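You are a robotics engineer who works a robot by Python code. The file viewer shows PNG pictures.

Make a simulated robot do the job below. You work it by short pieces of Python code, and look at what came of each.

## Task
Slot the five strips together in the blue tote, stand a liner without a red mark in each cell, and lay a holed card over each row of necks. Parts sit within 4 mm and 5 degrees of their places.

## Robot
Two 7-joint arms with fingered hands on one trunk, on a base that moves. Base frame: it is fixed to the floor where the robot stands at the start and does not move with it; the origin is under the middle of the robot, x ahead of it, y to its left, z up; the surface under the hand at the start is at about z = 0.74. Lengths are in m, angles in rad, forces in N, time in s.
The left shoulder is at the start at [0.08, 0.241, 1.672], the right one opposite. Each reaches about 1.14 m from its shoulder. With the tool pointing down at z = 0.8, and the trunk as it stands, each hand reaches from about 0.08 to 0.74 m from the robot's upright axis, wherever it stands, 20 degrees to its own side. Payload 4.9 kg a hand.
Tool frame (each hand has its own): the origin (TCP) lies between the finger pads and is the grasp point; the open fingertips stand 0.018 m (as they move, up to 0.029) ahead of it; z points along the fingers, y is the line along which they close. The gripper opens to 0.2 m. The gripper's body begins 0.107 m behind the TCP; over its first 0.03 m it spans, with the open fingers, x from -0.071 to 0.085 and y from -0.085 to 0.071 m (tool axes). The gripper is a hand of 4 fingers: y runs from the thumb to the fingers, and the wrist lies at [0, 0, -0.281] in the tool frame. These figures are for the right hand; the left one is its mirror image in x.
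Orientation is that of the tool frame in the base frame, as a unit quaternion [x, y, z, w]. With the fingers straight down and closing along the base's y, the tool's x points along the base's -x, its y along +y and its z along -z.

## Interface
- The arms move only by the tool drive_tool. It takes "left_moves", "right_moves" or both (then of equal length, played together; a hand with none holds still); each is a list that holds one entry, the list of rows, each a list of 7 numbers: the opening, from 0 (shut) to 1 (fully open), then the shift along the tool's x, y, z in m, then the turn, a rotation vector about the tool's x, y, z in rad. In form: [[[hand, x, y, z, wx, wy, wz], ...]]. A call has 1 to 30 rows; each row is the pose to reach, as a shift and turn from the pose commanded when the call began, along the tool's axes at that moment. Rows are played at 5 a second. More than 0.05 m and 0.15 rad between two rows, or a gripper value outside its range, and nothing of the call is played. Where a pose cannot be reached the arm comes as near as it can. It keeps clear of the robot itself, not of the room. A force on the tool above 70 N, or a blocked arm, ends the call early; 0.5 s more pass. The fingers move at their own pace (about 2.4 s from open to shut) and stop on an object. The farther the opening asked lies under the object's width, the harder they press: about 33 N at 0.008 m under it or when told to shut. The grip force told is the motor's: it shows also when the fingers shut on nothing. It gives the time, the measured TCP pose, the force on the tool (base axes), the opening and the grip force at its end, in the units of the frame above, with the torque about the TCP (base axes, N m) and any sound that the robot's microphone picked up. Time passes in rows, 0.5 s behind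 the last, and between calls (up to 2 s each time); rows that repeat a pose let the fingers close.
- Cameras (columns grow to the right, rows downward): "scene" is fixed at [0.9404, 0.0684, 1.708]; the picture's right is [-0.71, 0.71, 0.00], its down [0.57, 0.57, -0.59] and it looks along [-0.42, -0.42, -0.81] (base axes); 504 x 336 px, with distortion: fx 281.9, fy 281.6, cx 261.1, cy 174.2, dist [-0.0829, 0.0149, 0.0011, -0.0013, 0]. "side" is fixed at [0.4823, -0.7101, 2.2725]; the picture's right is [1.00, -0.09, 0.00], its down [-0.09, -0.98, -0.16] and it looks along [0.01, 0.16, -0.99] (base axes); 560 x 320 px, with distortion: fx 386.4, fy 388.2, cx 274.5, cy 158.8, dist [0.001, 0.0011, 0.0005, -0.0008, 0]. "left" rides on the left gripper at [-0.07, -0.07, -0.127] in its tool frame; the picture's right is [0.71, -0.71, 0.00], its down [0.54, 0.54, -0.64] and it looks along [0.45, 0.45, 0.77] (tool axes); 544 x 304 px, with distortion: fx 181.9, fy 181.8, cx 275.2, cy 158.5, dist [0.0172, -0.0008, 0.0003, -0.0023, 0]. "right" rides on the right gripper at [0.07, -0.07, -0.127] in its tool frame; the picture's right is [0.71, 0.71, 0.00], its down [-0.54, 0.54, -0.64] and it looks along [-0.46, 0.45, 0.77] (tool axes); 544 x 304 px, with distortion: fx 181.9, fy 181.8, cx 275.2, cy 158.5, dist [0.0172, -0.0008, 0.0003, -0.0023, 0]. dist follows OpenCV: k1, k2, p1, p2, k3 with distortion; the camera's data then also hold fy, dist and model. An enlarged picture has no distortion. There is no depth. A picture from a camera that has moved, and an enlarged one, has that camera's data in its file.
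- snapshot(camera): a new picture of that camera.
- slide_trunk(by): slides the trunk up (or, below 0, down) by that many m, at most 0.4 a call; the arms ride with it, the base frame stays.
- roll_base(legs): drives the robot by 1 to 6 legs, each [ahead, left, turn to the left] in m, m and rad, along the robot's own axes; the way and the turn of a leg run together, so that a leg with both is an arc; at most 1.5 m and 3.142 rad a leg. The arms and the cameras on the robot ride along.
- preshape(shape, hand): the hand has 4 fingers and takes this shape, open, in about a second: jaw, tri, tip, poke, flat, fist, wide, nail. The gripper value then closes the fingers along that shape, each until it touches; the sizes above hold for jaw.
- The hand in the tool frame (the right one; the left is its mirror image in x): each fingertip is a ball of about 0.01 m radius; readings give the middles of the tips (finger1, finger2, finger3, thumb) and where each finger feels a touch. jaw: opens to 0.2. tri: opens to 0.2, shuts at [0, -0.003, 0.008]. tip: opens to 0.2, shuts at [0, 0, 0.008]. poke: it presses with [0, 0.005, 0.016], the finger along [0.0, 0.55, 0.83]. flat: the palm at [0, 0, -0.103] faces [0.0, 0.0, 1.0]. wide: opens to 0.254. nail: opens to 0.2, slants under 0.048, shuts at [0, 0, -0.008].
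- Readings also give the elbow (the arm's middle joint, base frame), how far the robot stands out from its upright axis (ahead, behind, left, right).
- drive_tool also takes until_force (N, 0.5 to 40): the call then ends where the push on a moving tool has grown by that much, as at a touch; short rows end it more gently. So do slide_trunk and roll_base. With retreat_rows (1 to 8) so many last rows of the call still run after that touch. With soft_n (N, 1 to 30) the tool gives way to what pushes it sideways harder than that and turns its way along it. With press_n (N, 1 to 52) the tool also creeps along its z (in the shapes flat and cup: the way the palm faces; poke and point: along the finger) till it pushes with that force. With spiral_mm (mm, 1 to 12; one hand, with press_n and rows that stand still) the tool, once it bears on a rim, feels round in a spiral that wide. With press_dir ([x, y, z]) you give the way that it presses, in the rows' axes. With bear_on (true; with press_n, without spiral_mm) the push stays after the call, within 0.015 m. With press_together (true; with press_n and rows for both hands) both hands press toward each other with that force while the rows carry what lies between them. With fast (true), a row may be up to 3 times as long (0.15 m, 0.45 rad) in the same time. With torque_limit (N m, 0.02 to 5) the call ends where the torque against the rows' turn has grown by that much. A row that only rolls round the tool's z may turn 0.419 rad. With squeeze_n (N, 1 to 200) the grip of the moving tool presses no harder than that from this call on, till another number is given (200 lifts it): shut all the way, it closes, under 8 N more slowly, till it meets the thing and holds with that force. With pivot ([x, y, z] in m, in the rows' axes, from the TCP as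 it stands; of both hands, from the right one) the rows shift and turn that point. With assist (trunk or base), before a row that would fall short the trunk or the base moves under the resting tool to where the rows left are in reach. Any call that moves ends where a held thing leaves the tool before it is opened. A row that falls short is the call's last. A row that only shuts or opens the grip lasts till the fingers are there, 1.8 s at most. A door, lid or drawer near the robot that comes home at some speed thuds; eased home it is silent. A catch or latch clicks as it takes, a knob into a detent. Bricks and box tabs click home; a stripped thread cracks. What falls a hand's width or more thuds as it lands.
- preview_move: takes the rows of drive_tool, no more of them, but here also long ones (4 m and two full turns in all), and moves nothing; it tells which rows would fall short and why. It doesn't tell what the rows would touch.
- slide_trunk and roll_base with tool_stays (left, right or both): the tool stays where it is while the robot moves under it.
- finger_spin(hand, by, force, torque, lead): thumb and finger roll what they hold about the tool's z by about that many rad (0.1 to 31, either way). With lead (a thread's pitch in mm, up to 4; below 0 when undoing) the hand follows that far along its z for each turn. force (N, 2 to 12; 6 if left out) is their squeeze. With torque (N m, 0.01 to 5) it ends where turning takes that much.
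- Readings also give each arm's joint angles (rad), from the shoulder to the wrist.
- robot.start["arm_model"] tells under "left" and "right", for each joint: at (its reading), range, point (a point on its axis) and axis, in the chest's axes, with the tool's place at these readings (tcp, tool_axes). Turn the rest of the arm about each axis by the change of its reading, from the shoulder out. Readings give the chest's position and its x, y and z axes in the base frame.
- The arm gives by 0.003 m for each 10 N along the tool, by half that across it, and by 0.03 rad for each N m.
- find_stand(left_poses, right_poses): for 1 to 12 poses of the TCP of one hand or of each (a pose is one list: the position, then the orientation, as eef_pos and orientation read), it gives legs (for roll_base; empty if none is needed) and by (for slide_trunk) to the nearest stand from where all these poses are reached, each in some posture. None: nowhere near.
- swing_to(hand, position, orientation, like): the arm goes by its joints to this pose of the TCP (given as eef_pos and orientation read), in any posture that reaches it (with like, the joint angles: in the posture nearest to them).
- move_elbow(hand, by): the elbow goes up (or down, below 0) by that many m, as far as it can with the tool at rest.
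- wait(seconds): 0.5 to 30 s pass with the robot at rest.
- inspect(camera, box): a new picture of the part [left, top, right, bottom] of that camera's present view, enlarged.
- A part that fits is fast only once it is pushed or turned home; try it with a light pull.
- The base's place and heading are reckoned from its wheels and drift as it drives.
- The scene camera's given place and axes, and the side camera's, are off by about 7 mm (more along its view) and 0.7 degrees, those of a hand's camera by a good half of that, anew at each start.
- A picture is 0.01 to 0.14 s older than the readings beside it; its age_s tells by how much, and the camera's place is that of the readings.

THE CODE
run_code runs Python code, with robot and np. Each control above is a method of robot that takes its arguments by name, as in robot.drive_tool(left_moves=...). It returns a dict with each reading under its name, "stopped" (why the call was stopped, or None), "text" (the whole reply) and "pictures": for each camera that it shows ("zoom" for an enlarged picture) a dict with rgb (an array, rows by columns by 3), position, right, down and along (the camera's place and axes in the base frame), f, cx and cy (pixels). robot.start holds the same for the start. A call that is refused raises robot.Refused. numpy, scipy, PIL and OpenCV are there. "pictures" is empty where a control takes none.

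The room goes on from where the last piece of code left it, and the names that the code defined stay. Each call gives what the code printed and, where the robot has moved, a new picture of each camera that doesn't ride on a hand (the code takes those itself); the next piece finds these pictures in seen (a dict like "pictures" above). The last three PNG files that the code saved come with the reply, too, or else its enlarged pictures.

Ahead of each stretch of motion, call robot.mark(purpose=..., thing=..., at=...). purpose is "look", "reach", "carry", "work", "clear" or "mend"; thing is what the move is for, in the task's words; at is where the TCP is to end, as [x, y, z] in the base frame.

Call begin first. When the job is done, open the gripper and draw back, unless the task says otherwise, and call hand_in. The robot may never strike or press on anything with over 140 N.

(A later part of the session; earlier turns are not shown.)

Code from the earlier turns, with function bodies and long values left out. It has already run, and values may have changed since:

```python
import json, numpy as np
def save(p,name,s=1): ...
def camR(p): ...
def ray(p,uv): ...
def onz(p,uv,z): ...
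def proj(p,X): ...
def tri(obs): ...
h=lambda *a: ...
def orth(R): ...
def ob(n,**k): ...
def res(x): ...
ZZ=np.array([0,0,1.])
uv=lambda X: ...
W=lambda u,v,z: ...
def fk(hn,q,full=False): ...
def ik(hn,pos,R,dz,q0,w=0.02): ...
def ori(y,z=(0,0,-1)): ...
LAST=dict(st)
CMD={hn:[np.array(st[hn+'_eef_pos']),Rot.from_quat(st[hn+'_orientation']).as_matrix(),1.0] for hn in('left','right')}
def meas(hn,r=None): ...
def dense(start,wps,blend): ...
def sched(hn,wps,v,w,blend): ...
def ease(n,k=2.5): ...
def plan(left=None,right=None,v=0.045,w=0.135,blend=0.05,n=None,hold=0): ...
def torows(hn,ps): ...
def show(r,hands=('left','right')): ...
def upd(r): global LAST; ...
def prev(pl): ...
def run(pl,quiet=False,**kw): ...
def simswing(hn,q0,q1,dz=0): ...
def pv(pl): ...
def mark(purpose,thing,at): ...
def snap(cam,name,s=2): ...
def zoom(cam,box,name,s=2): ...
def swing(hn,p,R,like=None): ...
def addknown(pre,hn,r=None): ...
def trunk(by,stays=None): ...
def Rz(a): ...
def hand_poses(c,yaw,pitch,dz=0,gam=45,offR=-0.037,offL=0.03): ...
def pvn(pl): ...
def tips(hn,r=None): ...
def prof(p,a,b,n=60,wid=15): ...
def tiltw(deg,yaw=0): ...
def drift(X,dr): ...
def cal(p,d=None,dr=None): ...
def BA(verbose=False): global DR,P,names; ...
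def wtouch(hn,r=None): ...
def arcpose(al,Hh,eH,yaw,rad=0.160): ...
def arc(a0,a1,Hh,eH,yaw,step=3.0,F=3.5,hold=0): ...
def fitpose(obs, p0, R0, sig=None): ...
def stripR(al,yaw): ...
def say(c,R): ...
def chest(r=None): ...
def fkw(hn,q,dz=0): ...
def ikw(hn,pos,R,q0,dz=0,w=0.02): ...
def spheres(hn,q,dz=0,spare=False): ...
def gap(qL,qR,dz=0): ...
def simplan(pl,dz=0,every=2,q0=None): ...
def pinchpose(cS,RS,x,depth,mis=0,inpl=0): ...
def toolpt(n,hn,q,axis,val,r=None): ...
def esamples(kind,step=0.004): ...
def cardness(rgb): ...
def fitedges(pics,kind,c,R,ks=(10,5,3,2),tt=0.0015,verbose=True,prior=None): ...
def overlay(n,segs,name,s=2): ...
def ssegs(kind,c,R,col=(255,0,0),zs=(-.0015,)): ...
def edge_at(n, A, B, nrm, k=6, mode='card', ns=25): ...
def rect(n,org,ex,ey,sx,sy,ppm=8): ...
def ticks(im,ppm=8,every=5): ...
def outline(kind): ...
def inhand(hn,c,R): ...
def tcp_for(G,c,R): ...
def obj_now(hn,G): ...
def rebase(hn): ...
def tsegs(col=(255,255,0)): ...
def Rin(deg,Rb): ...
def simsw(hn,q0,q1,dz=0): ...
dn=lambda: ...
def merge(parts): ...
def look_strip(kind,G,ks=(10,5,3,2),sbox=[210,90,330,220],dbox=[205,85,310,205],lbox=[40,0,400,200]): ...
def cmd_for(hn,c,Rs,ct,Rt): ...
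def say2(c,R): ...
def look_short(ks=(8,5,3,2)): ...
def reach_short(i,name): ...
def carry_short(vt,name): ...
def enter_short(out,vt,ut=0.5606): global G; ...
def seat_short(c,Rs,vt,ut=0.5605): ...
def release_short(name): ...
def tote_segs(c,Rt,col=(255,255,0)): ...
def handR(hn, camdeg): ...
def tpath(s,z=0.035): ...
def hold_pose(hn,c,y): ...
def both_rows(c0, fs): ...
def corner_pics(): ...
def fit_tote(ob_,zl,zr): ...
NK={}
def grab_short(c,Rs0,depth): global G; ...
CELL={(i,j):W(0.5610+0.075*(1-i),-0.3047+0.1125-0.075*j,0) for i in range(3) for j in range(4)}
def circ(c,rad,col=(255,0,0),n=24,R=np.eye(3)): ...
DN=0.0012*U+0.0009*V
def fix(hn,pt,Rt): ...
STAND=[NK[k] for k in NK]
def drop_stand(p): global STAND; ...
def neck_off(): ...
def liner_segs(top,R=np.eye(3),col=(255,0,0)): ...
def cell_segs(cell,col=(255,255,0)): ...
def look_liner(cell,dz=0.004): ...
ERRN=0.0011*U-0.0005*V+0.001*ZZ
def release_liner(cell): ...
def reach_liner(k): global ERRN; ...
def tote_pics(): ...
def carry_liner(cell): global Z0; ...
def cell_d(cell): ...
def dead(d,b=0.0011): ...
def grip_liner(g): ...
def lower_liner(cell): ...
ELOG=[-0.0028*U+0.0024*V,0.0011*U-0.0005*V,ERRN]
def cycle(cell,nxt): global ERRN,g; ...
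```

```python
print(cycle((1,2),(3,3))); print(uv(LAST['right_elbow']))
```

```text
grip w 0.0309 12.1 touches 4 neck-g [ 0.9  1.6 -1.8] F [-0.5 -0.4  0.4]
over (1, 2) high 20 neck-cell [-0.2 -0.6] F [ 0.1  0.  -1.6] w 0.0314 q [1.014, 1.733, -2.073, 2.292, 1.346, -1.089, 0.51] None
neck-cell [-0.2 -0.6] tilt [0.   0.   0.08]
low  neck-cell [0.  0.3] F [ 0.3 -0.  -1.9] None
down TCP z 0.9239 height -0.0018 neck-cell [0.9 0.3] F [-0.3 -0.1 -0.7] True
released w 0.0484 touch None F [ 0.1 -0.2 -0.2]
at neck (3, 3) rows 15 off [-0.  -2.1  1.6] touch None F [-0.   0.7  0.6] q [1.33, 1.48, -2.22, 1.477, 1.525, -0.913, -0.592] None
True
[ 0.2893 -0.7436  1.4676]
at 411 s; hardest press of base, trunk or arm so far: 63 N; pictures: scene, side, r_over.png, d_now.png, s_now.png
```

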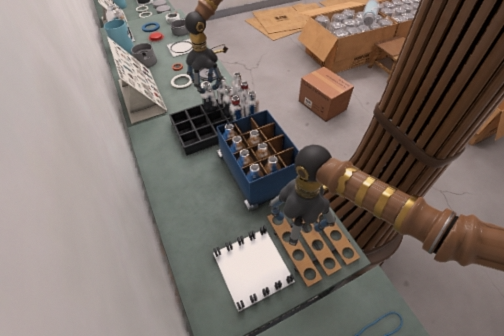

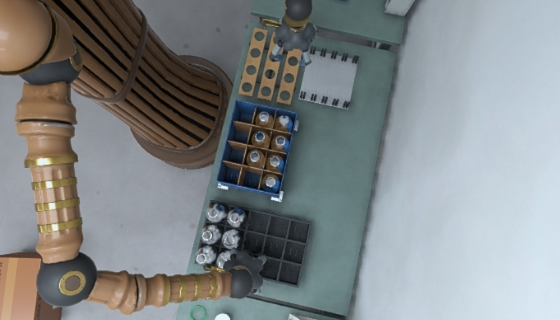

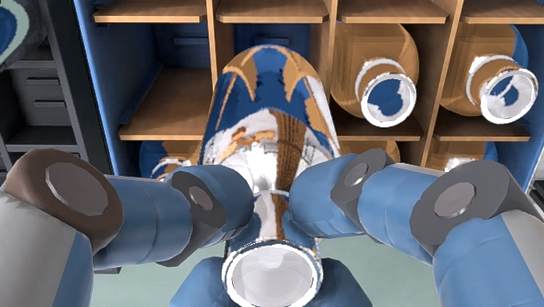

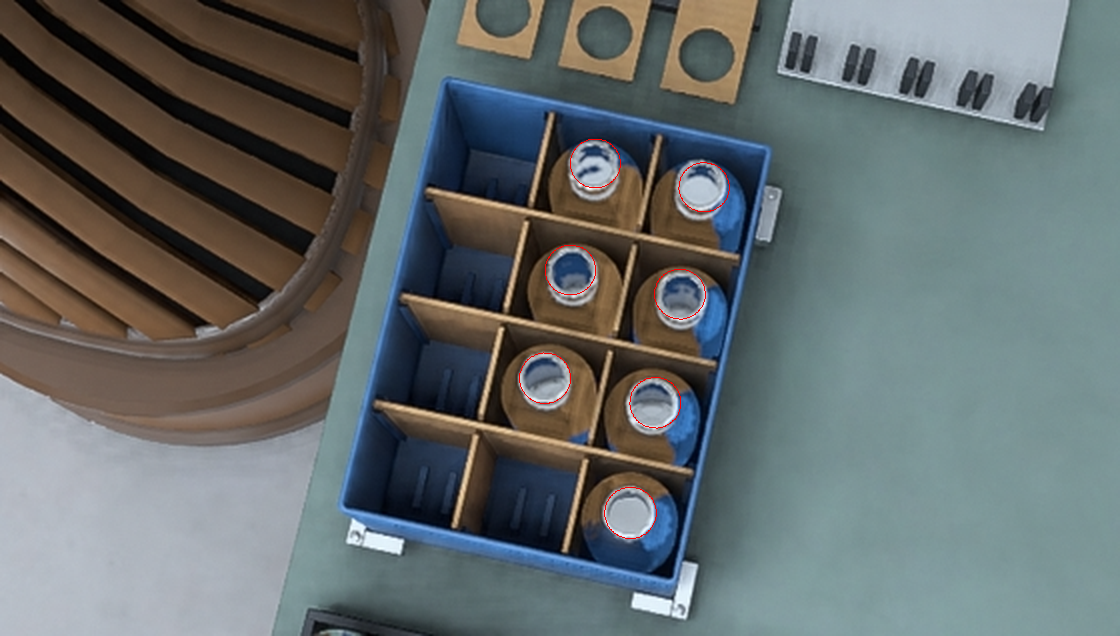

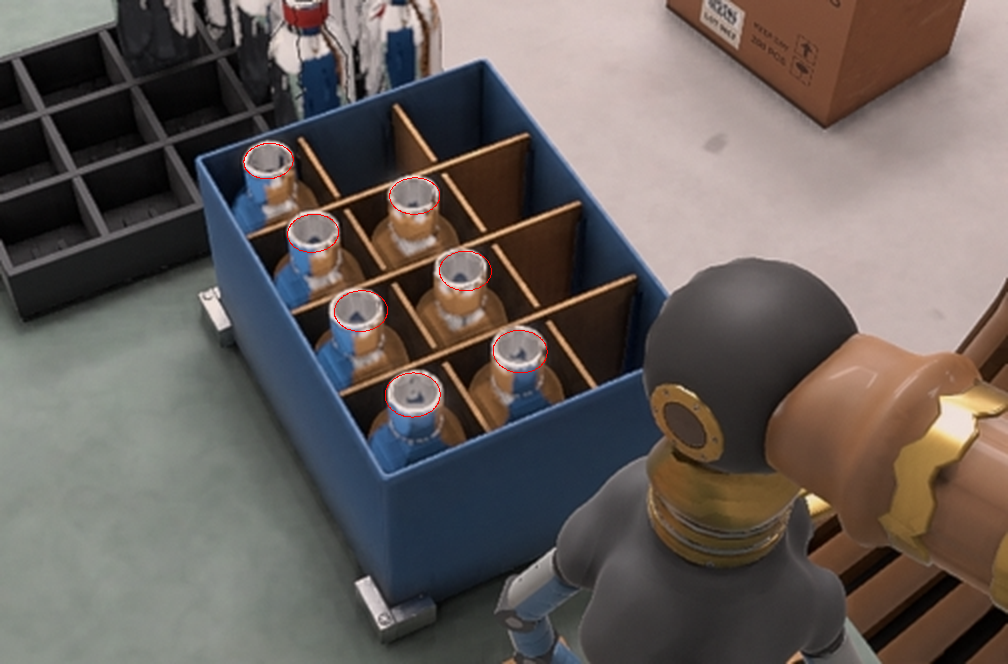

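```python
def reach_liner(k):
    global ERRN
    assert k not in ((1,2),(2,1))
    p0,R0=CMD['right'][:2]; g=NK[k]+DN-0.004*ZZ; mark('reach','liner',g)
    top=0.985; a=g-ERRN
    pl=plan(right=[(np.r_[p0[:2],top],R0,0.25),(np.r_[a[:2],top],R0,0.28),(a,R0,0.28)],v=0.04,blend=0.022)
    pv=pvn(pl)
    if 'every row is in reach' not in pv: print(pv); return g,False
    r=run(pl,quiet=True); p,R=meas('right'); ERRN=p-CMD['right'][0]
    print('at neck',k,'rows',len(pl['right']),'off',(uv(p-g)*1000).round(1),'touch',r.get('right_touch'),'F',uv(r['right_ft_force']).round(1),'q',r['right_joint angles'],r['stopped'])
    return g,(r['stopped'] is None and r.get('right_touch') is None and np.linalg.norm((p-g)[:2])<0.006)
print(cycle((1,3),(1,1))); print(uv(LAST['right_elbow']))
zoom('right',[100,20,450,260],'r_now',2);
```

```text
grip w 0.0312 11.8 touches 4 neck-g [ 0.3 -2.  -0.3] F [-0.4 -0.2 -0.6]
over (1, 3) high 18 neck-cell [-0.5  0.6] F [ 0.5 -1.5 -1.1] w 0.0312 q [1.168, 1.756, -2.086, 2.265, 1.37, -1.058, 0.319] None
neck-cell [-0.5  0.6] tilt [ 0.    0.   -0.07]
low  neck-cell [ 1.2 -0.5] F [-1.1 -0.4 -1.8] None
down TCP z 0.9256 height -0.0016 neck-cell [ 0.7 -2. ] F [-0.  -0.6 -0.1] True
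released w 0.0487 touch None F [ 0.   0.3 -0.2]
at neck (1, 1) rows 9 off [ 0.3  0.7 -3.9] touch None F [ 0.6 -0.1 -0.1] q [1.478, 1.513, -2.389, 2.063, 1.042, -0.906, 0.01] None
True
[ 0.219  -0.7634  1.4763]
at 426 s; hardest press of base, trunk or arm so far: 63 N; pictures: scene, side, d_now.png, s_now.png, r_now.png
```

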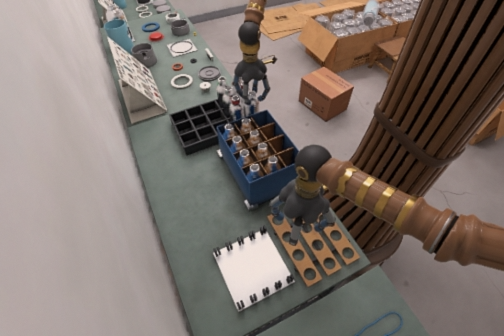

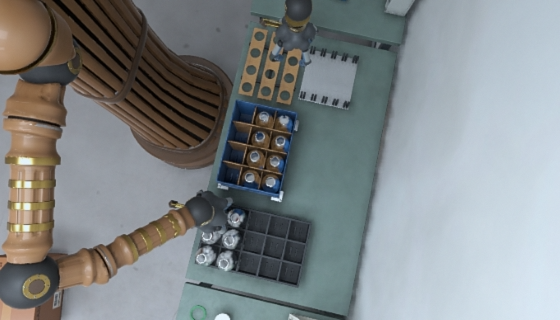

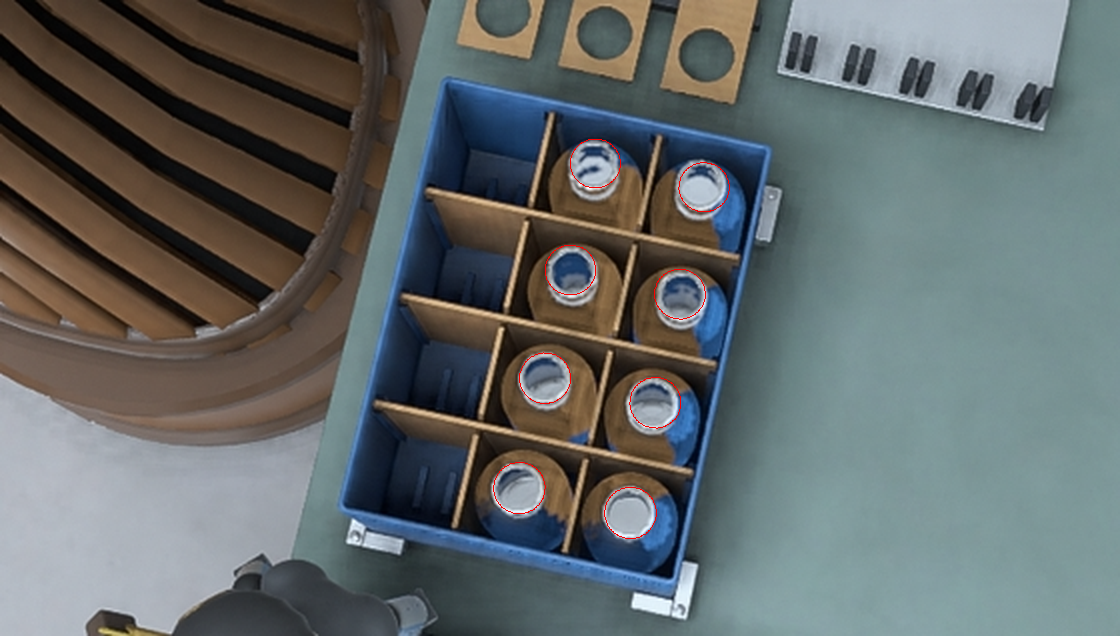

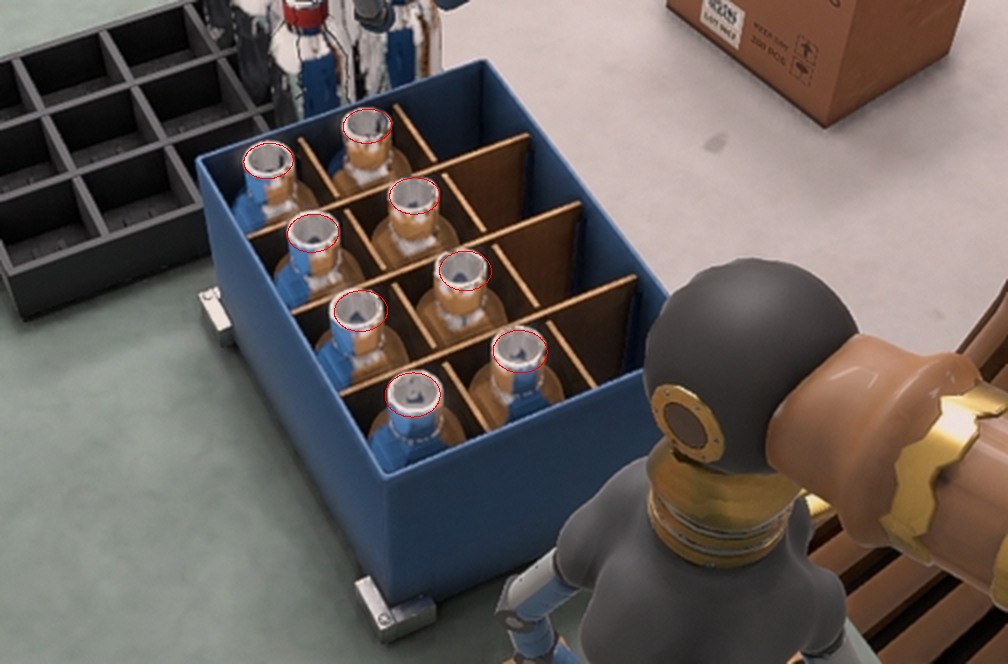

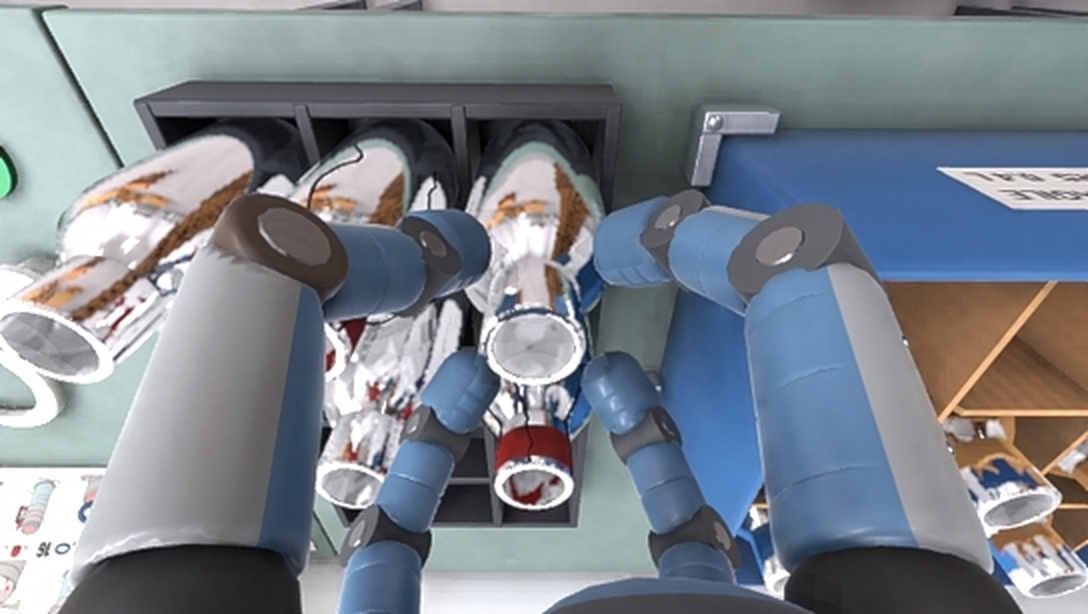

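```python
print(cycle((2,0),(2,2))); print(uv(LAST['right_elbow']))
zoom('right',[100,20,450,260],'r_now',2);
```

```text
grip w 0.0303 11.3 touches 4 neck-g [ 2.9  0.2 -0.1] F [-0.3 -0.8  0.3]
over (2, 0) low 19 neck-cell [1.  0.9] F [-0.1 -0.3 -1.7] w 0.0303 q [0.717, 1.55, -1.997, 2.41, 1.225, -1.311, 0.96] None
neck-cell [1.  0.9] tilt [-0.03 -0.11  0.18]
low  neck-cell [ 0.5 -1. ] F [-0.9  0.  -2. ] None
down TCP z 0.9256 height -0.0018 neck-cell [ 1.1 -1.8] F [0.6 0.4 0.9] True
released w 0.0493 touch None F [ 0.1 -0.1  0.8]
at neck (2, 2) rows 16 off [-0.7  2.2 -0.4] touch None F [0.5 0.6 0.8] q [1.459, 1.482, -2.253, 1.815, 1.269, -0.937, -0.297] None
True
[ 0.23   -0.7567  1.4647]
at 443 s; hardest press of base, trunk or arm so far: 63 N; pictures: scene, side, d_now.png, s_now.png, r_now.png
```

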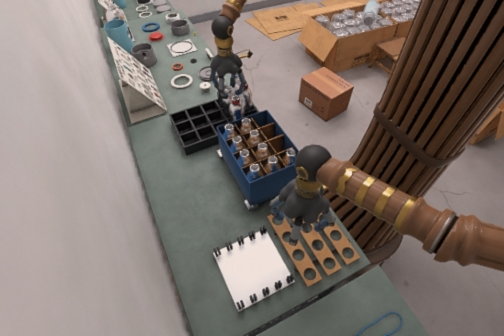

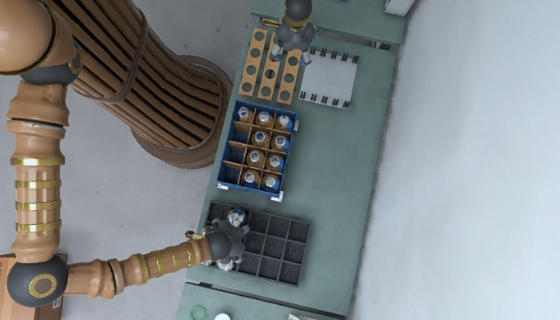

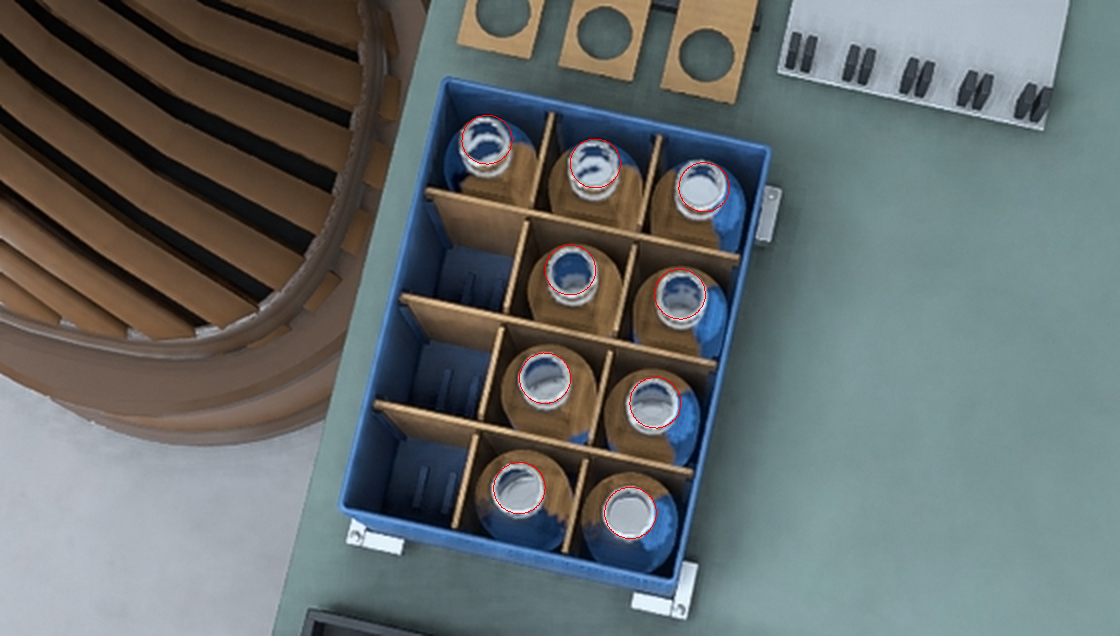

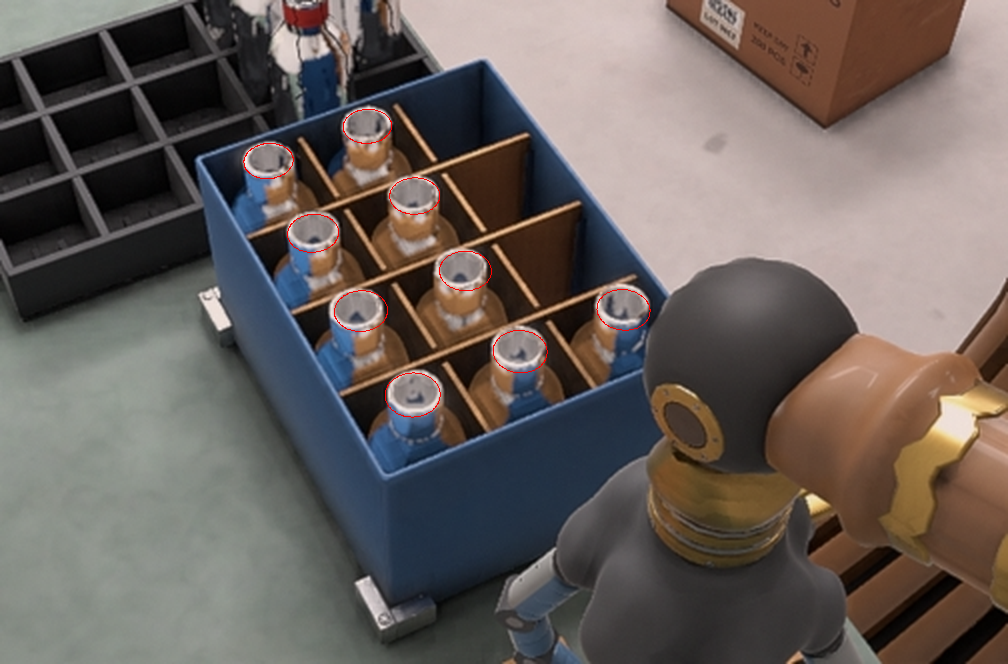

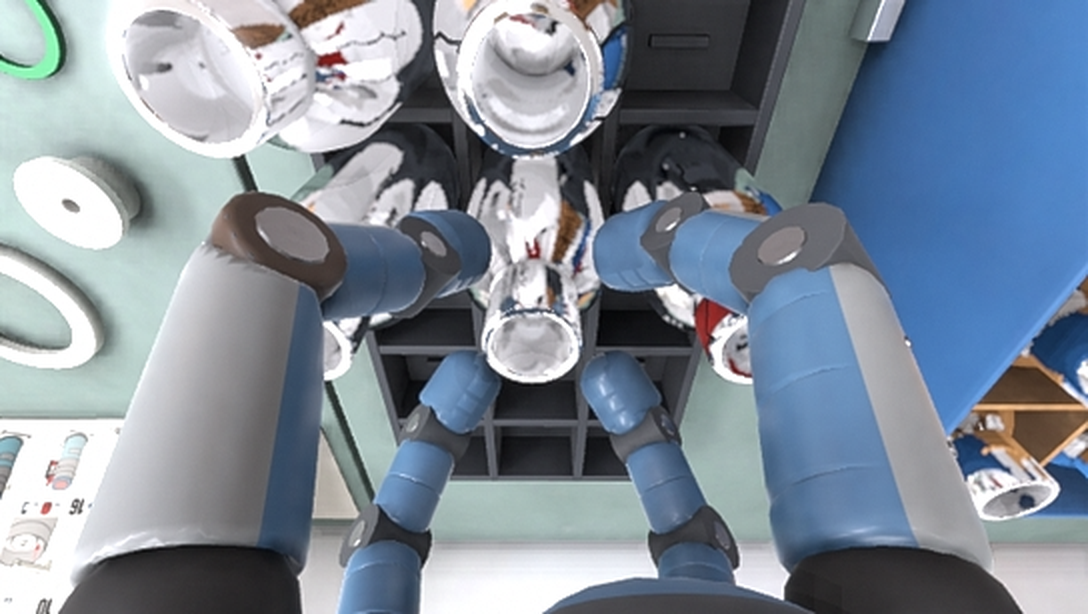

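```python
print(cycle((2,1),(3,2))); print(uv(LAST['right_elbow']))
```

```text
grip w 0.0423 12.2 touches 4 neck-g [-1.9  0.2  2.4] F [-0.3  0.  -0.6]
neck-cell [  55.3 -374.8] tilt [0.   0.   0.18]
False
[ 0.2322 -0.7581  1.4645]
at 446 s; hardest press of base, trunk or arm so far: 63 N; pictures: scene, side, r_now.png, s_now.png
```

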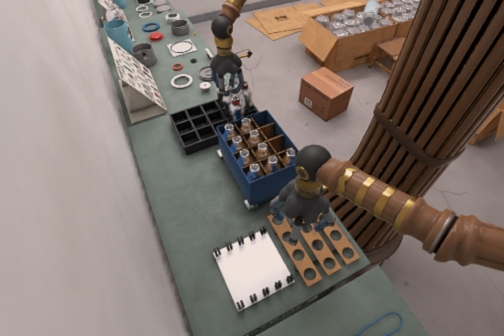

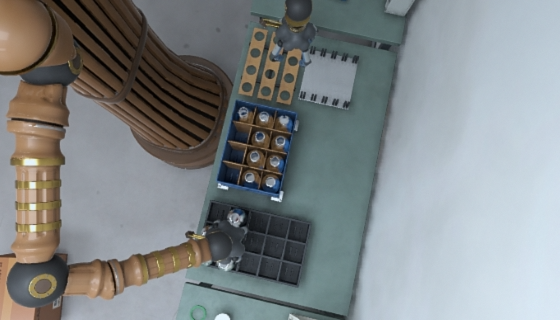

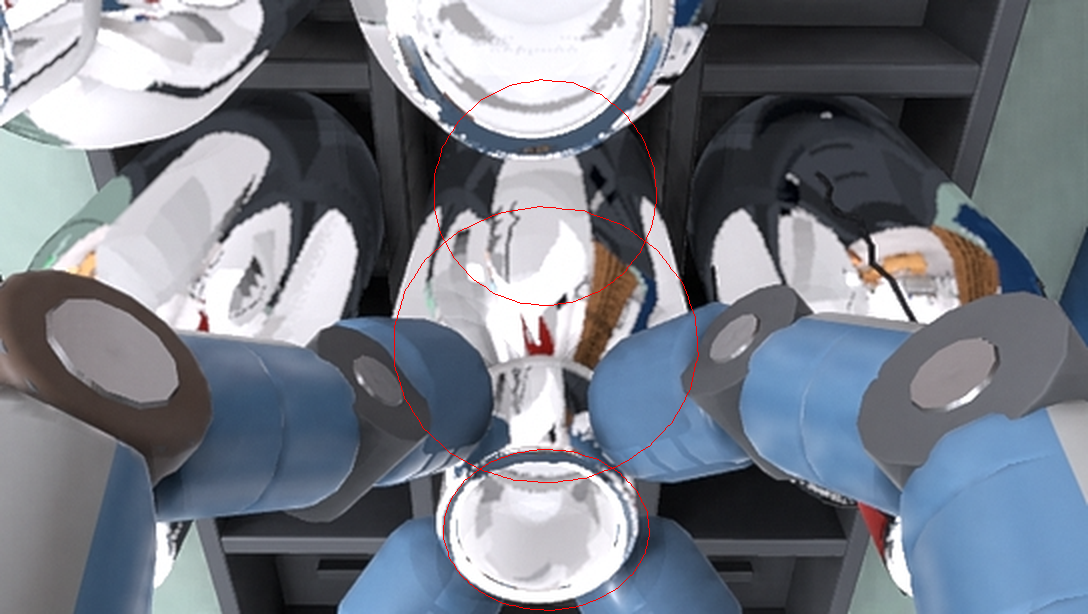

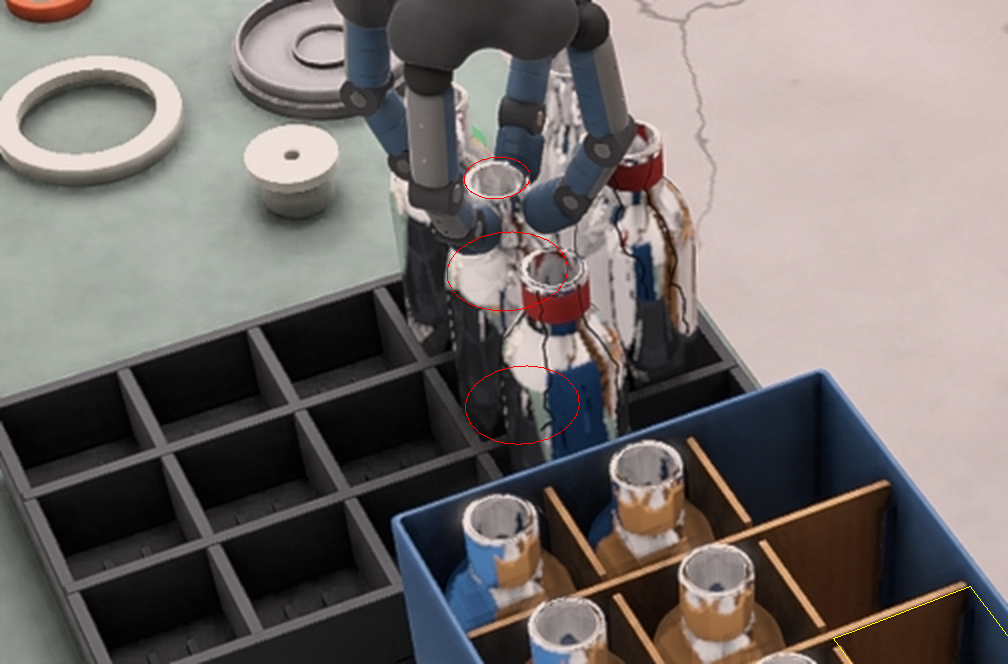

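```python
tips('right'); wtouch('right'); print(uv(meas('right')[0]),uv(NK[(2,2)]))
```

```text
tips [[0.0249, 0.0002, 0.0046], [-0.0004, 0.0238, 0.005], [-0.0234, -0.0003, 0.0044], [0.0, -0.0256, 0.0053]] touch [[0.0168, -0.0019, 0.005], [0.0013, 0.0152, 0.004], [-0.0167, -0.0015, 0.0048], [0.0002, -0.018, 0.0048]]
   f 0 touch world [ 0.5292 -0.6314  0.9249] rel [ 0.0043 -0.0072 -0.0004]
   f 1 touch world [ 0.5523 -0.6302  0.9259] rel [-0.0073 -0.0049  0.001 ]
   f 2 touch world [ 0.5533 -0.6548  0.9251] rel [-0.0056  0.0039 -0.0004]
   f 3 touch world [ 0.5297 -0.6545  0.9251] rel [0.0052 0.0055 0.0005]
[ 0.5425 -0.6419  0.9299] [ 0.542  -0.6432  0.9315]
at 446 s; hardest press of base, trunk or arm so far: 63 N; pictures: none, as the robot has not moved
```

```python
def release_liner(cell):
    p0,R0=CMD['right'][:2]; mark('clear','liner',p0+0.003*ZZ); o=(LAST['right_width']+0.0175)/0.2 if LAST['right_width']<0.036 else 0.285
    r=run({'right':[[p0,R0,o-0.05],[p0+0.0005*ZZ,R0,o-0.015],[p0+0.002*ZZ,R0,o]]},quiet=True)
    F=uv(r['right_ft_force']); t=r.get('right_touch'); print('released w',r['right_width'],'touch',t,'F',F.round(1),r['right_fingertips'])
    STAND.append(CELL[cell]+0.929*ZZ)
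    return t is None
ok=carry_liner((2,1)); look_liner((2,1),0.002); tips('right')
if ok and np.linalg.norm(cell_d((2,1)))<0.006:
    ok=lower_liner((2,1))
    if ok: ok=release_liner((2,1))
print(ok)
```

```text
over (2, 1) high 20 neck-cell [ 0. -1.] F [-0.   0.1 -1.9] w 0.0419 q [0.935, 1.593, -2.023, 2.463, 1.218, -1.276, 0.792] None
neck-cell [ 0. -1.] tilt [-0.11  0.03 -0.07]
   tips [[0.0249, 0.0002, 0.0046], [-0.0004, 0.0238, 0.005], [-0.0234, -0.0003, 0.0044], [0.0, -0.0256, 0.0053]] touch [[0.0171, -0.0028, 0.0051], [0.0001, 0.015, 0.0052], [-0.0178, -0.0005, 0.0048], [-0.0009, -0.0194, 0.0051]]
low  neck-cell [0.2 0.5] F [ 0.6 -0.1 -1.9] None
down TCP z 0.9272 height -0.0027 neck-cell [ 1.5 -0.4] F [-1.  -0.1  0.9] True
released w 0.0571 touch None F [-0.3  0.1 -0.5] [[0.0382, -0.0004, 0.0074], [0.0, 0.037, 0.0084], [-0.0369, 0.0002, 0.0082], [-0.0004, -0.0374, 0.0082]]
True
at 457 s; hardest press of base, trunk or arm so far: 63 N; pictures: scene, side, r_now.png, s_now.png
```

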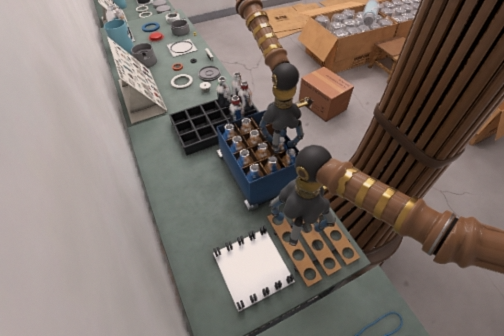

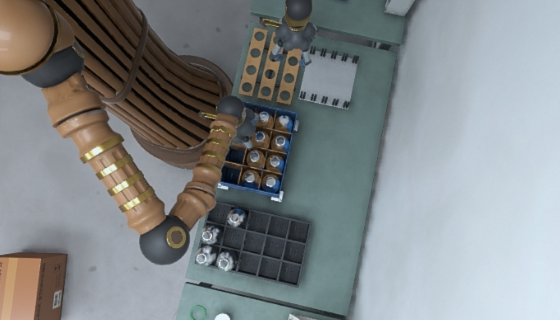

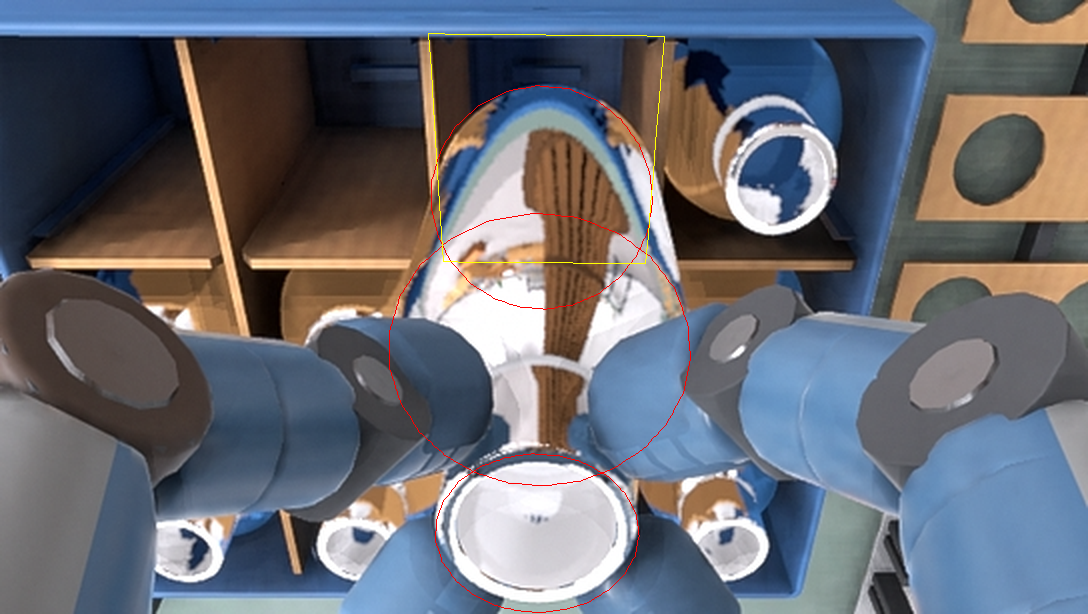

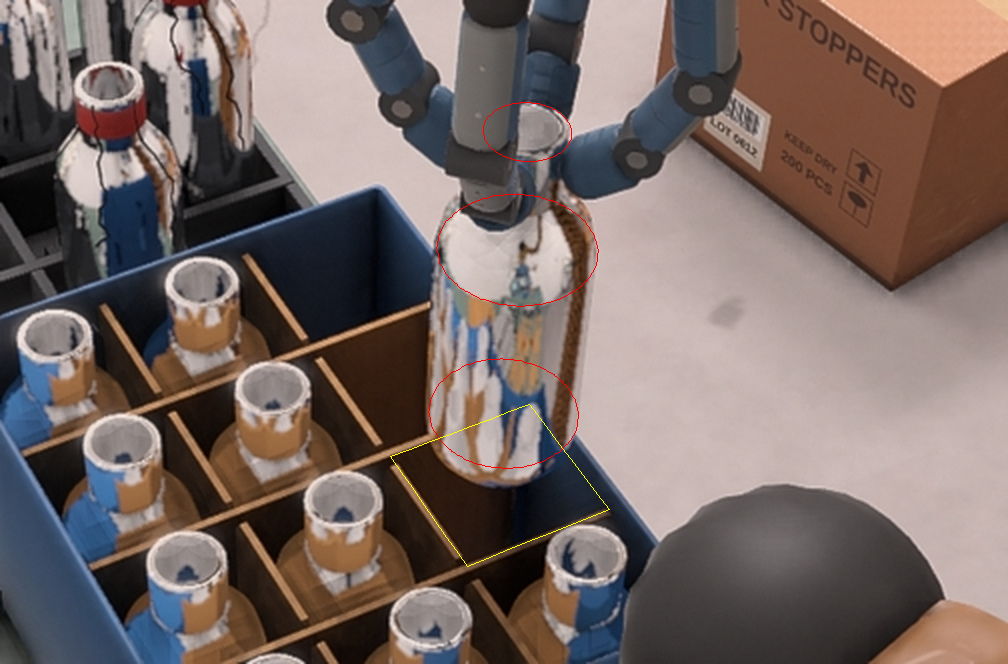

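```python
def grip_liner(g):
    p0,R0=CMD['right'][:2]; d=dead(g-meas('right')[0],0.0015); d[2]=np.sign(d[2])*max(abs(d[2])-0.0015,0)
    r=run({'right':[[p0+d,R0,0.24],[p0+d,R0,0.0],[p0+d,R0,0.0]]},squeeze_n=12,quiet=True); p,R=meas('right')
    t=r.get('right_touch') or []; print('grip w',r['right_width'],r['right_grip_force'],'touches',sum(x is not None for x in t),'neck-g',(uv(p+neck_off()-g)*1000).round(1),'F',uv(r['right_ft_force']).round(1))
    return sum(x is not None for x in t)==4 and all(0.013<np.hypot(x[0],x[1])<0.021 for x in t)
ERRN=np.mean(ELOG,0); ERRN[2]=0.0005
g,ok=reach_liner((3,2)); ELOG.append(ERRN)
if ok: print(cycle((2,2),(3,1))); print(uv(LAST['right_elbow']))
```

```text
at neck (3, 2) rows 16 off [0.1 0.5 1.1] touch None F [-0.1  0.4 -0.1] q [1.484, 1.508, -2.258, 1.665, 1.41, -0.892, -0.524] None
grip w 0.0284 8.4 touches 4 neck-g [-0.9  0.6  0.9] F [-0.4 -0.5 -0.1]
over (2, 2) high 20 neck-cell [ 1.9 -3. ] F [-0.4  0.5 -1.6] w 0.0285 q [1.114, 1.677, -2.086, 2.464, 1.216, -1.169, 0.613] None
neck-cell [ 1.9 -3. ] tilt [0.   0.   0.08]
low  neck-cell [-2.2  0.1] F [ 0.   0.3 -1.8] None
down TCP z 0.929 height 0.0006 neck-cell [2.7 1.4] F [ 1.1 -1.1  0. ] True
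neck-cell [2.7 1.4] tilt [0.   0.   0.08]
False
[ 0.3926 -0.6837  1.4238]
at 473 s; hardest press of base, trunk or arm so far: 63 N; pictures: scene, side, r_over.png, r_now.png, s_now.png
```

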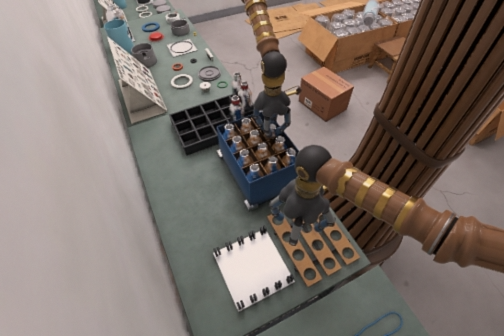

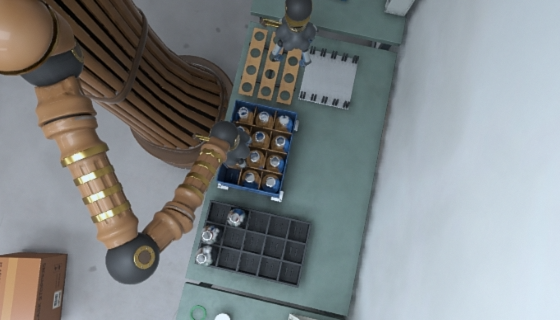

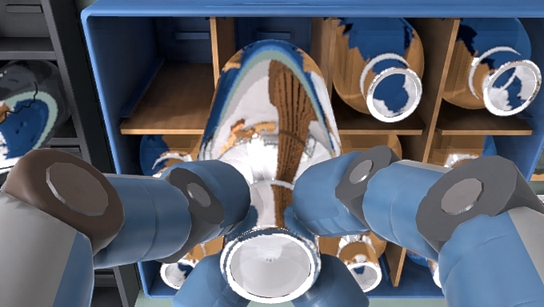

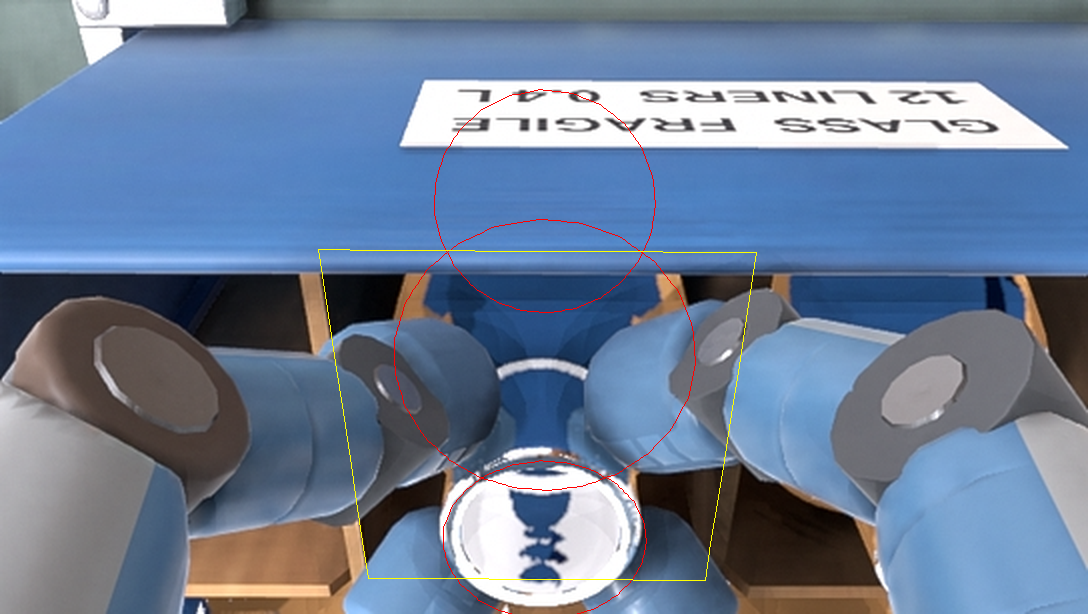

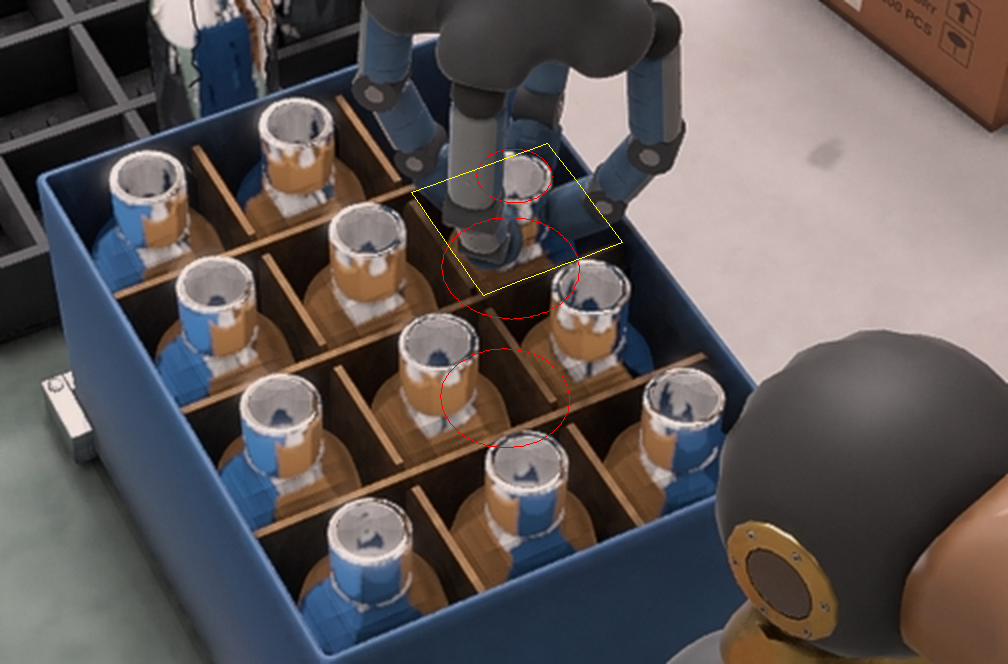

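```python
ok=release_liner((2,2))
if ok:
    ERRN=np.mean(ELOG,0); ERRN[2]=0.0005
    g,ok=reach_liner((3,1)); ELOG.append(ERRN)
tote_pics(); zoom('right',[100,20,450,260],'r_now',2); print(ok)
```

```text
released w 0.0453 touch None F [-0.2 -0.2 -0.2] [[0.0318, -0.0005, 0.0079], [-0.0003, 0.0321, 0.0079], [-0.0325, -0.0004, 0.0082], [-0.0001, -0.032, 0.0076]]
at neck (3, 1) rows 14 off [-1.1  0.5 -0.6] touch None F [-0.8 -0.1  0.7] q [1.573, 1.597, -2.379, 1.813, 1.354, -0.78, -0.464] None
True
at 479 s; hardest press of base, trunk or arm so far: 63 N; pictures: scene, side, d_now.png, s_now.png, r_now.png
```

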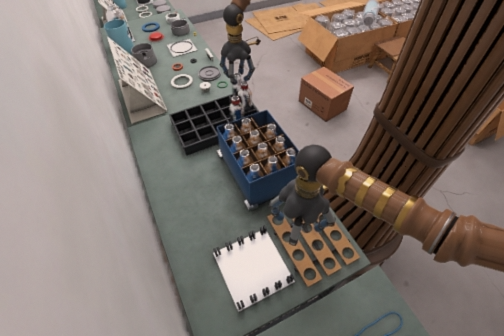

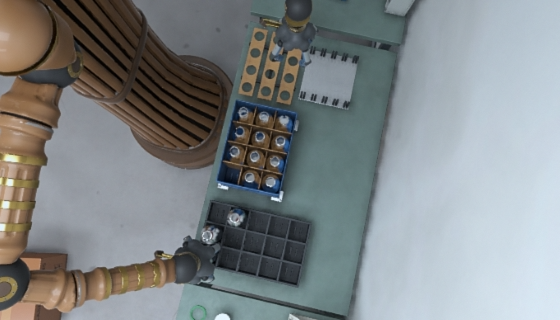

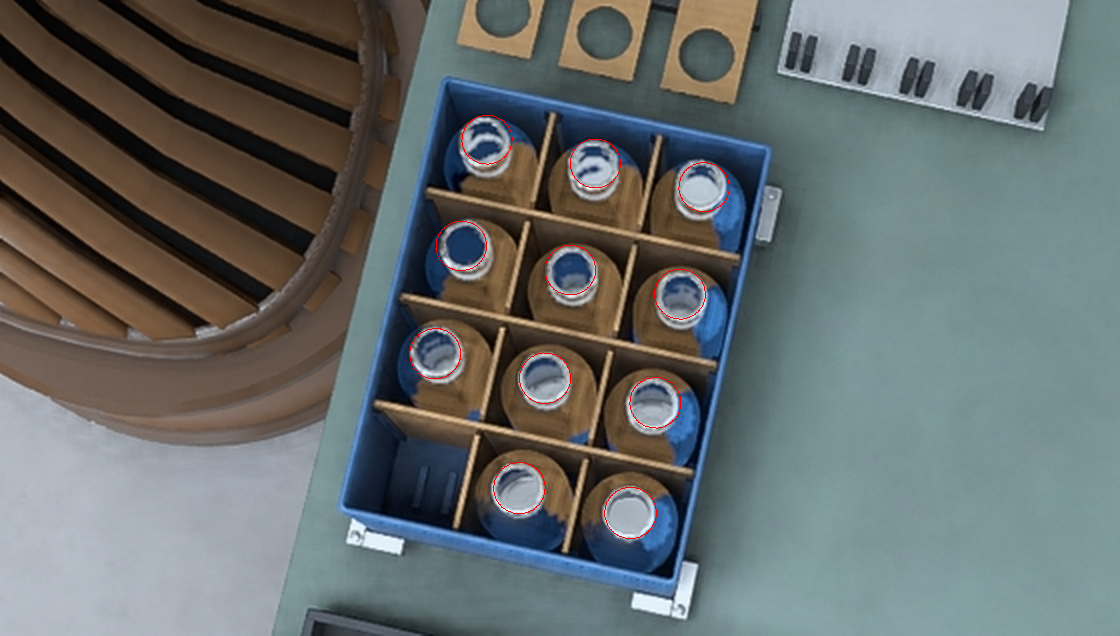

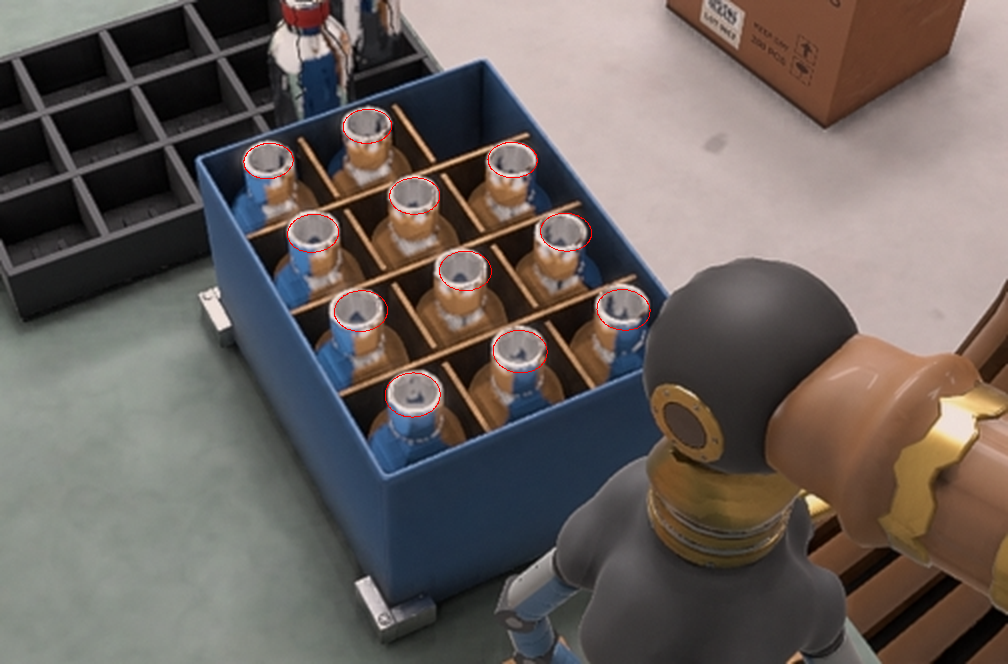

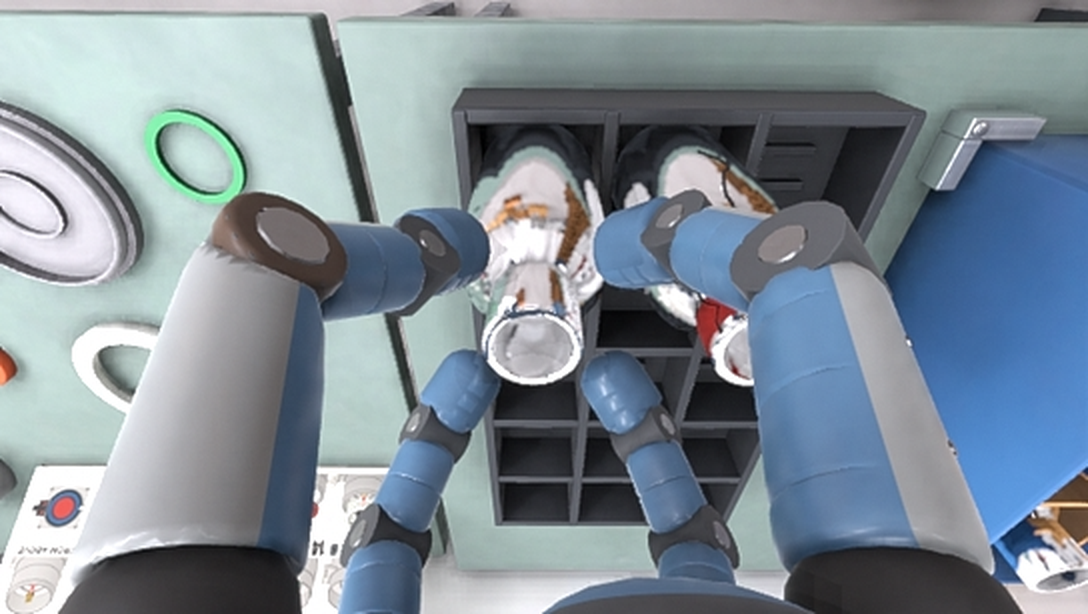

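```python
print(cycle((2,3),None)); print(uv(LAST['right_elbow']))
```

```text
grip w 0.0303 8.1 touches 4 neck-g [-0.3  1.  -1.1] F [-0.5 -0.7  0.3]
over (2, 3) high 17 neck-cell [ 0.5 -1.5] F [-0.3 -0.8 -0.9] w 0.03 q [1.272, 1.756, -2.126, 2.431, 1.25, -1.073, 0.405] None
neck-cell [ 0.5 -1.5] tilt [0.   0.   0.08]
low  neck-cell [1.5 1. ] F [-0.3  0.1 -1.1] None
down TCP z 0.9247 height -0.0017 neck-cell [0.  1.1] F [ 0.1 -0.1  0.7] True
released w 0.0476 touch None F [-0.1  0.8  0.4] [[0.0329, 0.0, 0.0076], [0.0, 0.0338, 0.0078], [-0.0334, 0.0006, 0.0083], [-0.0002, -0.0339, 0.008]]
True
[ 0.337  -0.7202  1.4455]
at 492 s; hardest press of base, trunk or arm so far: 63 N; pictures: scene, side, r_over.png, d_now.png, s_now.png
```

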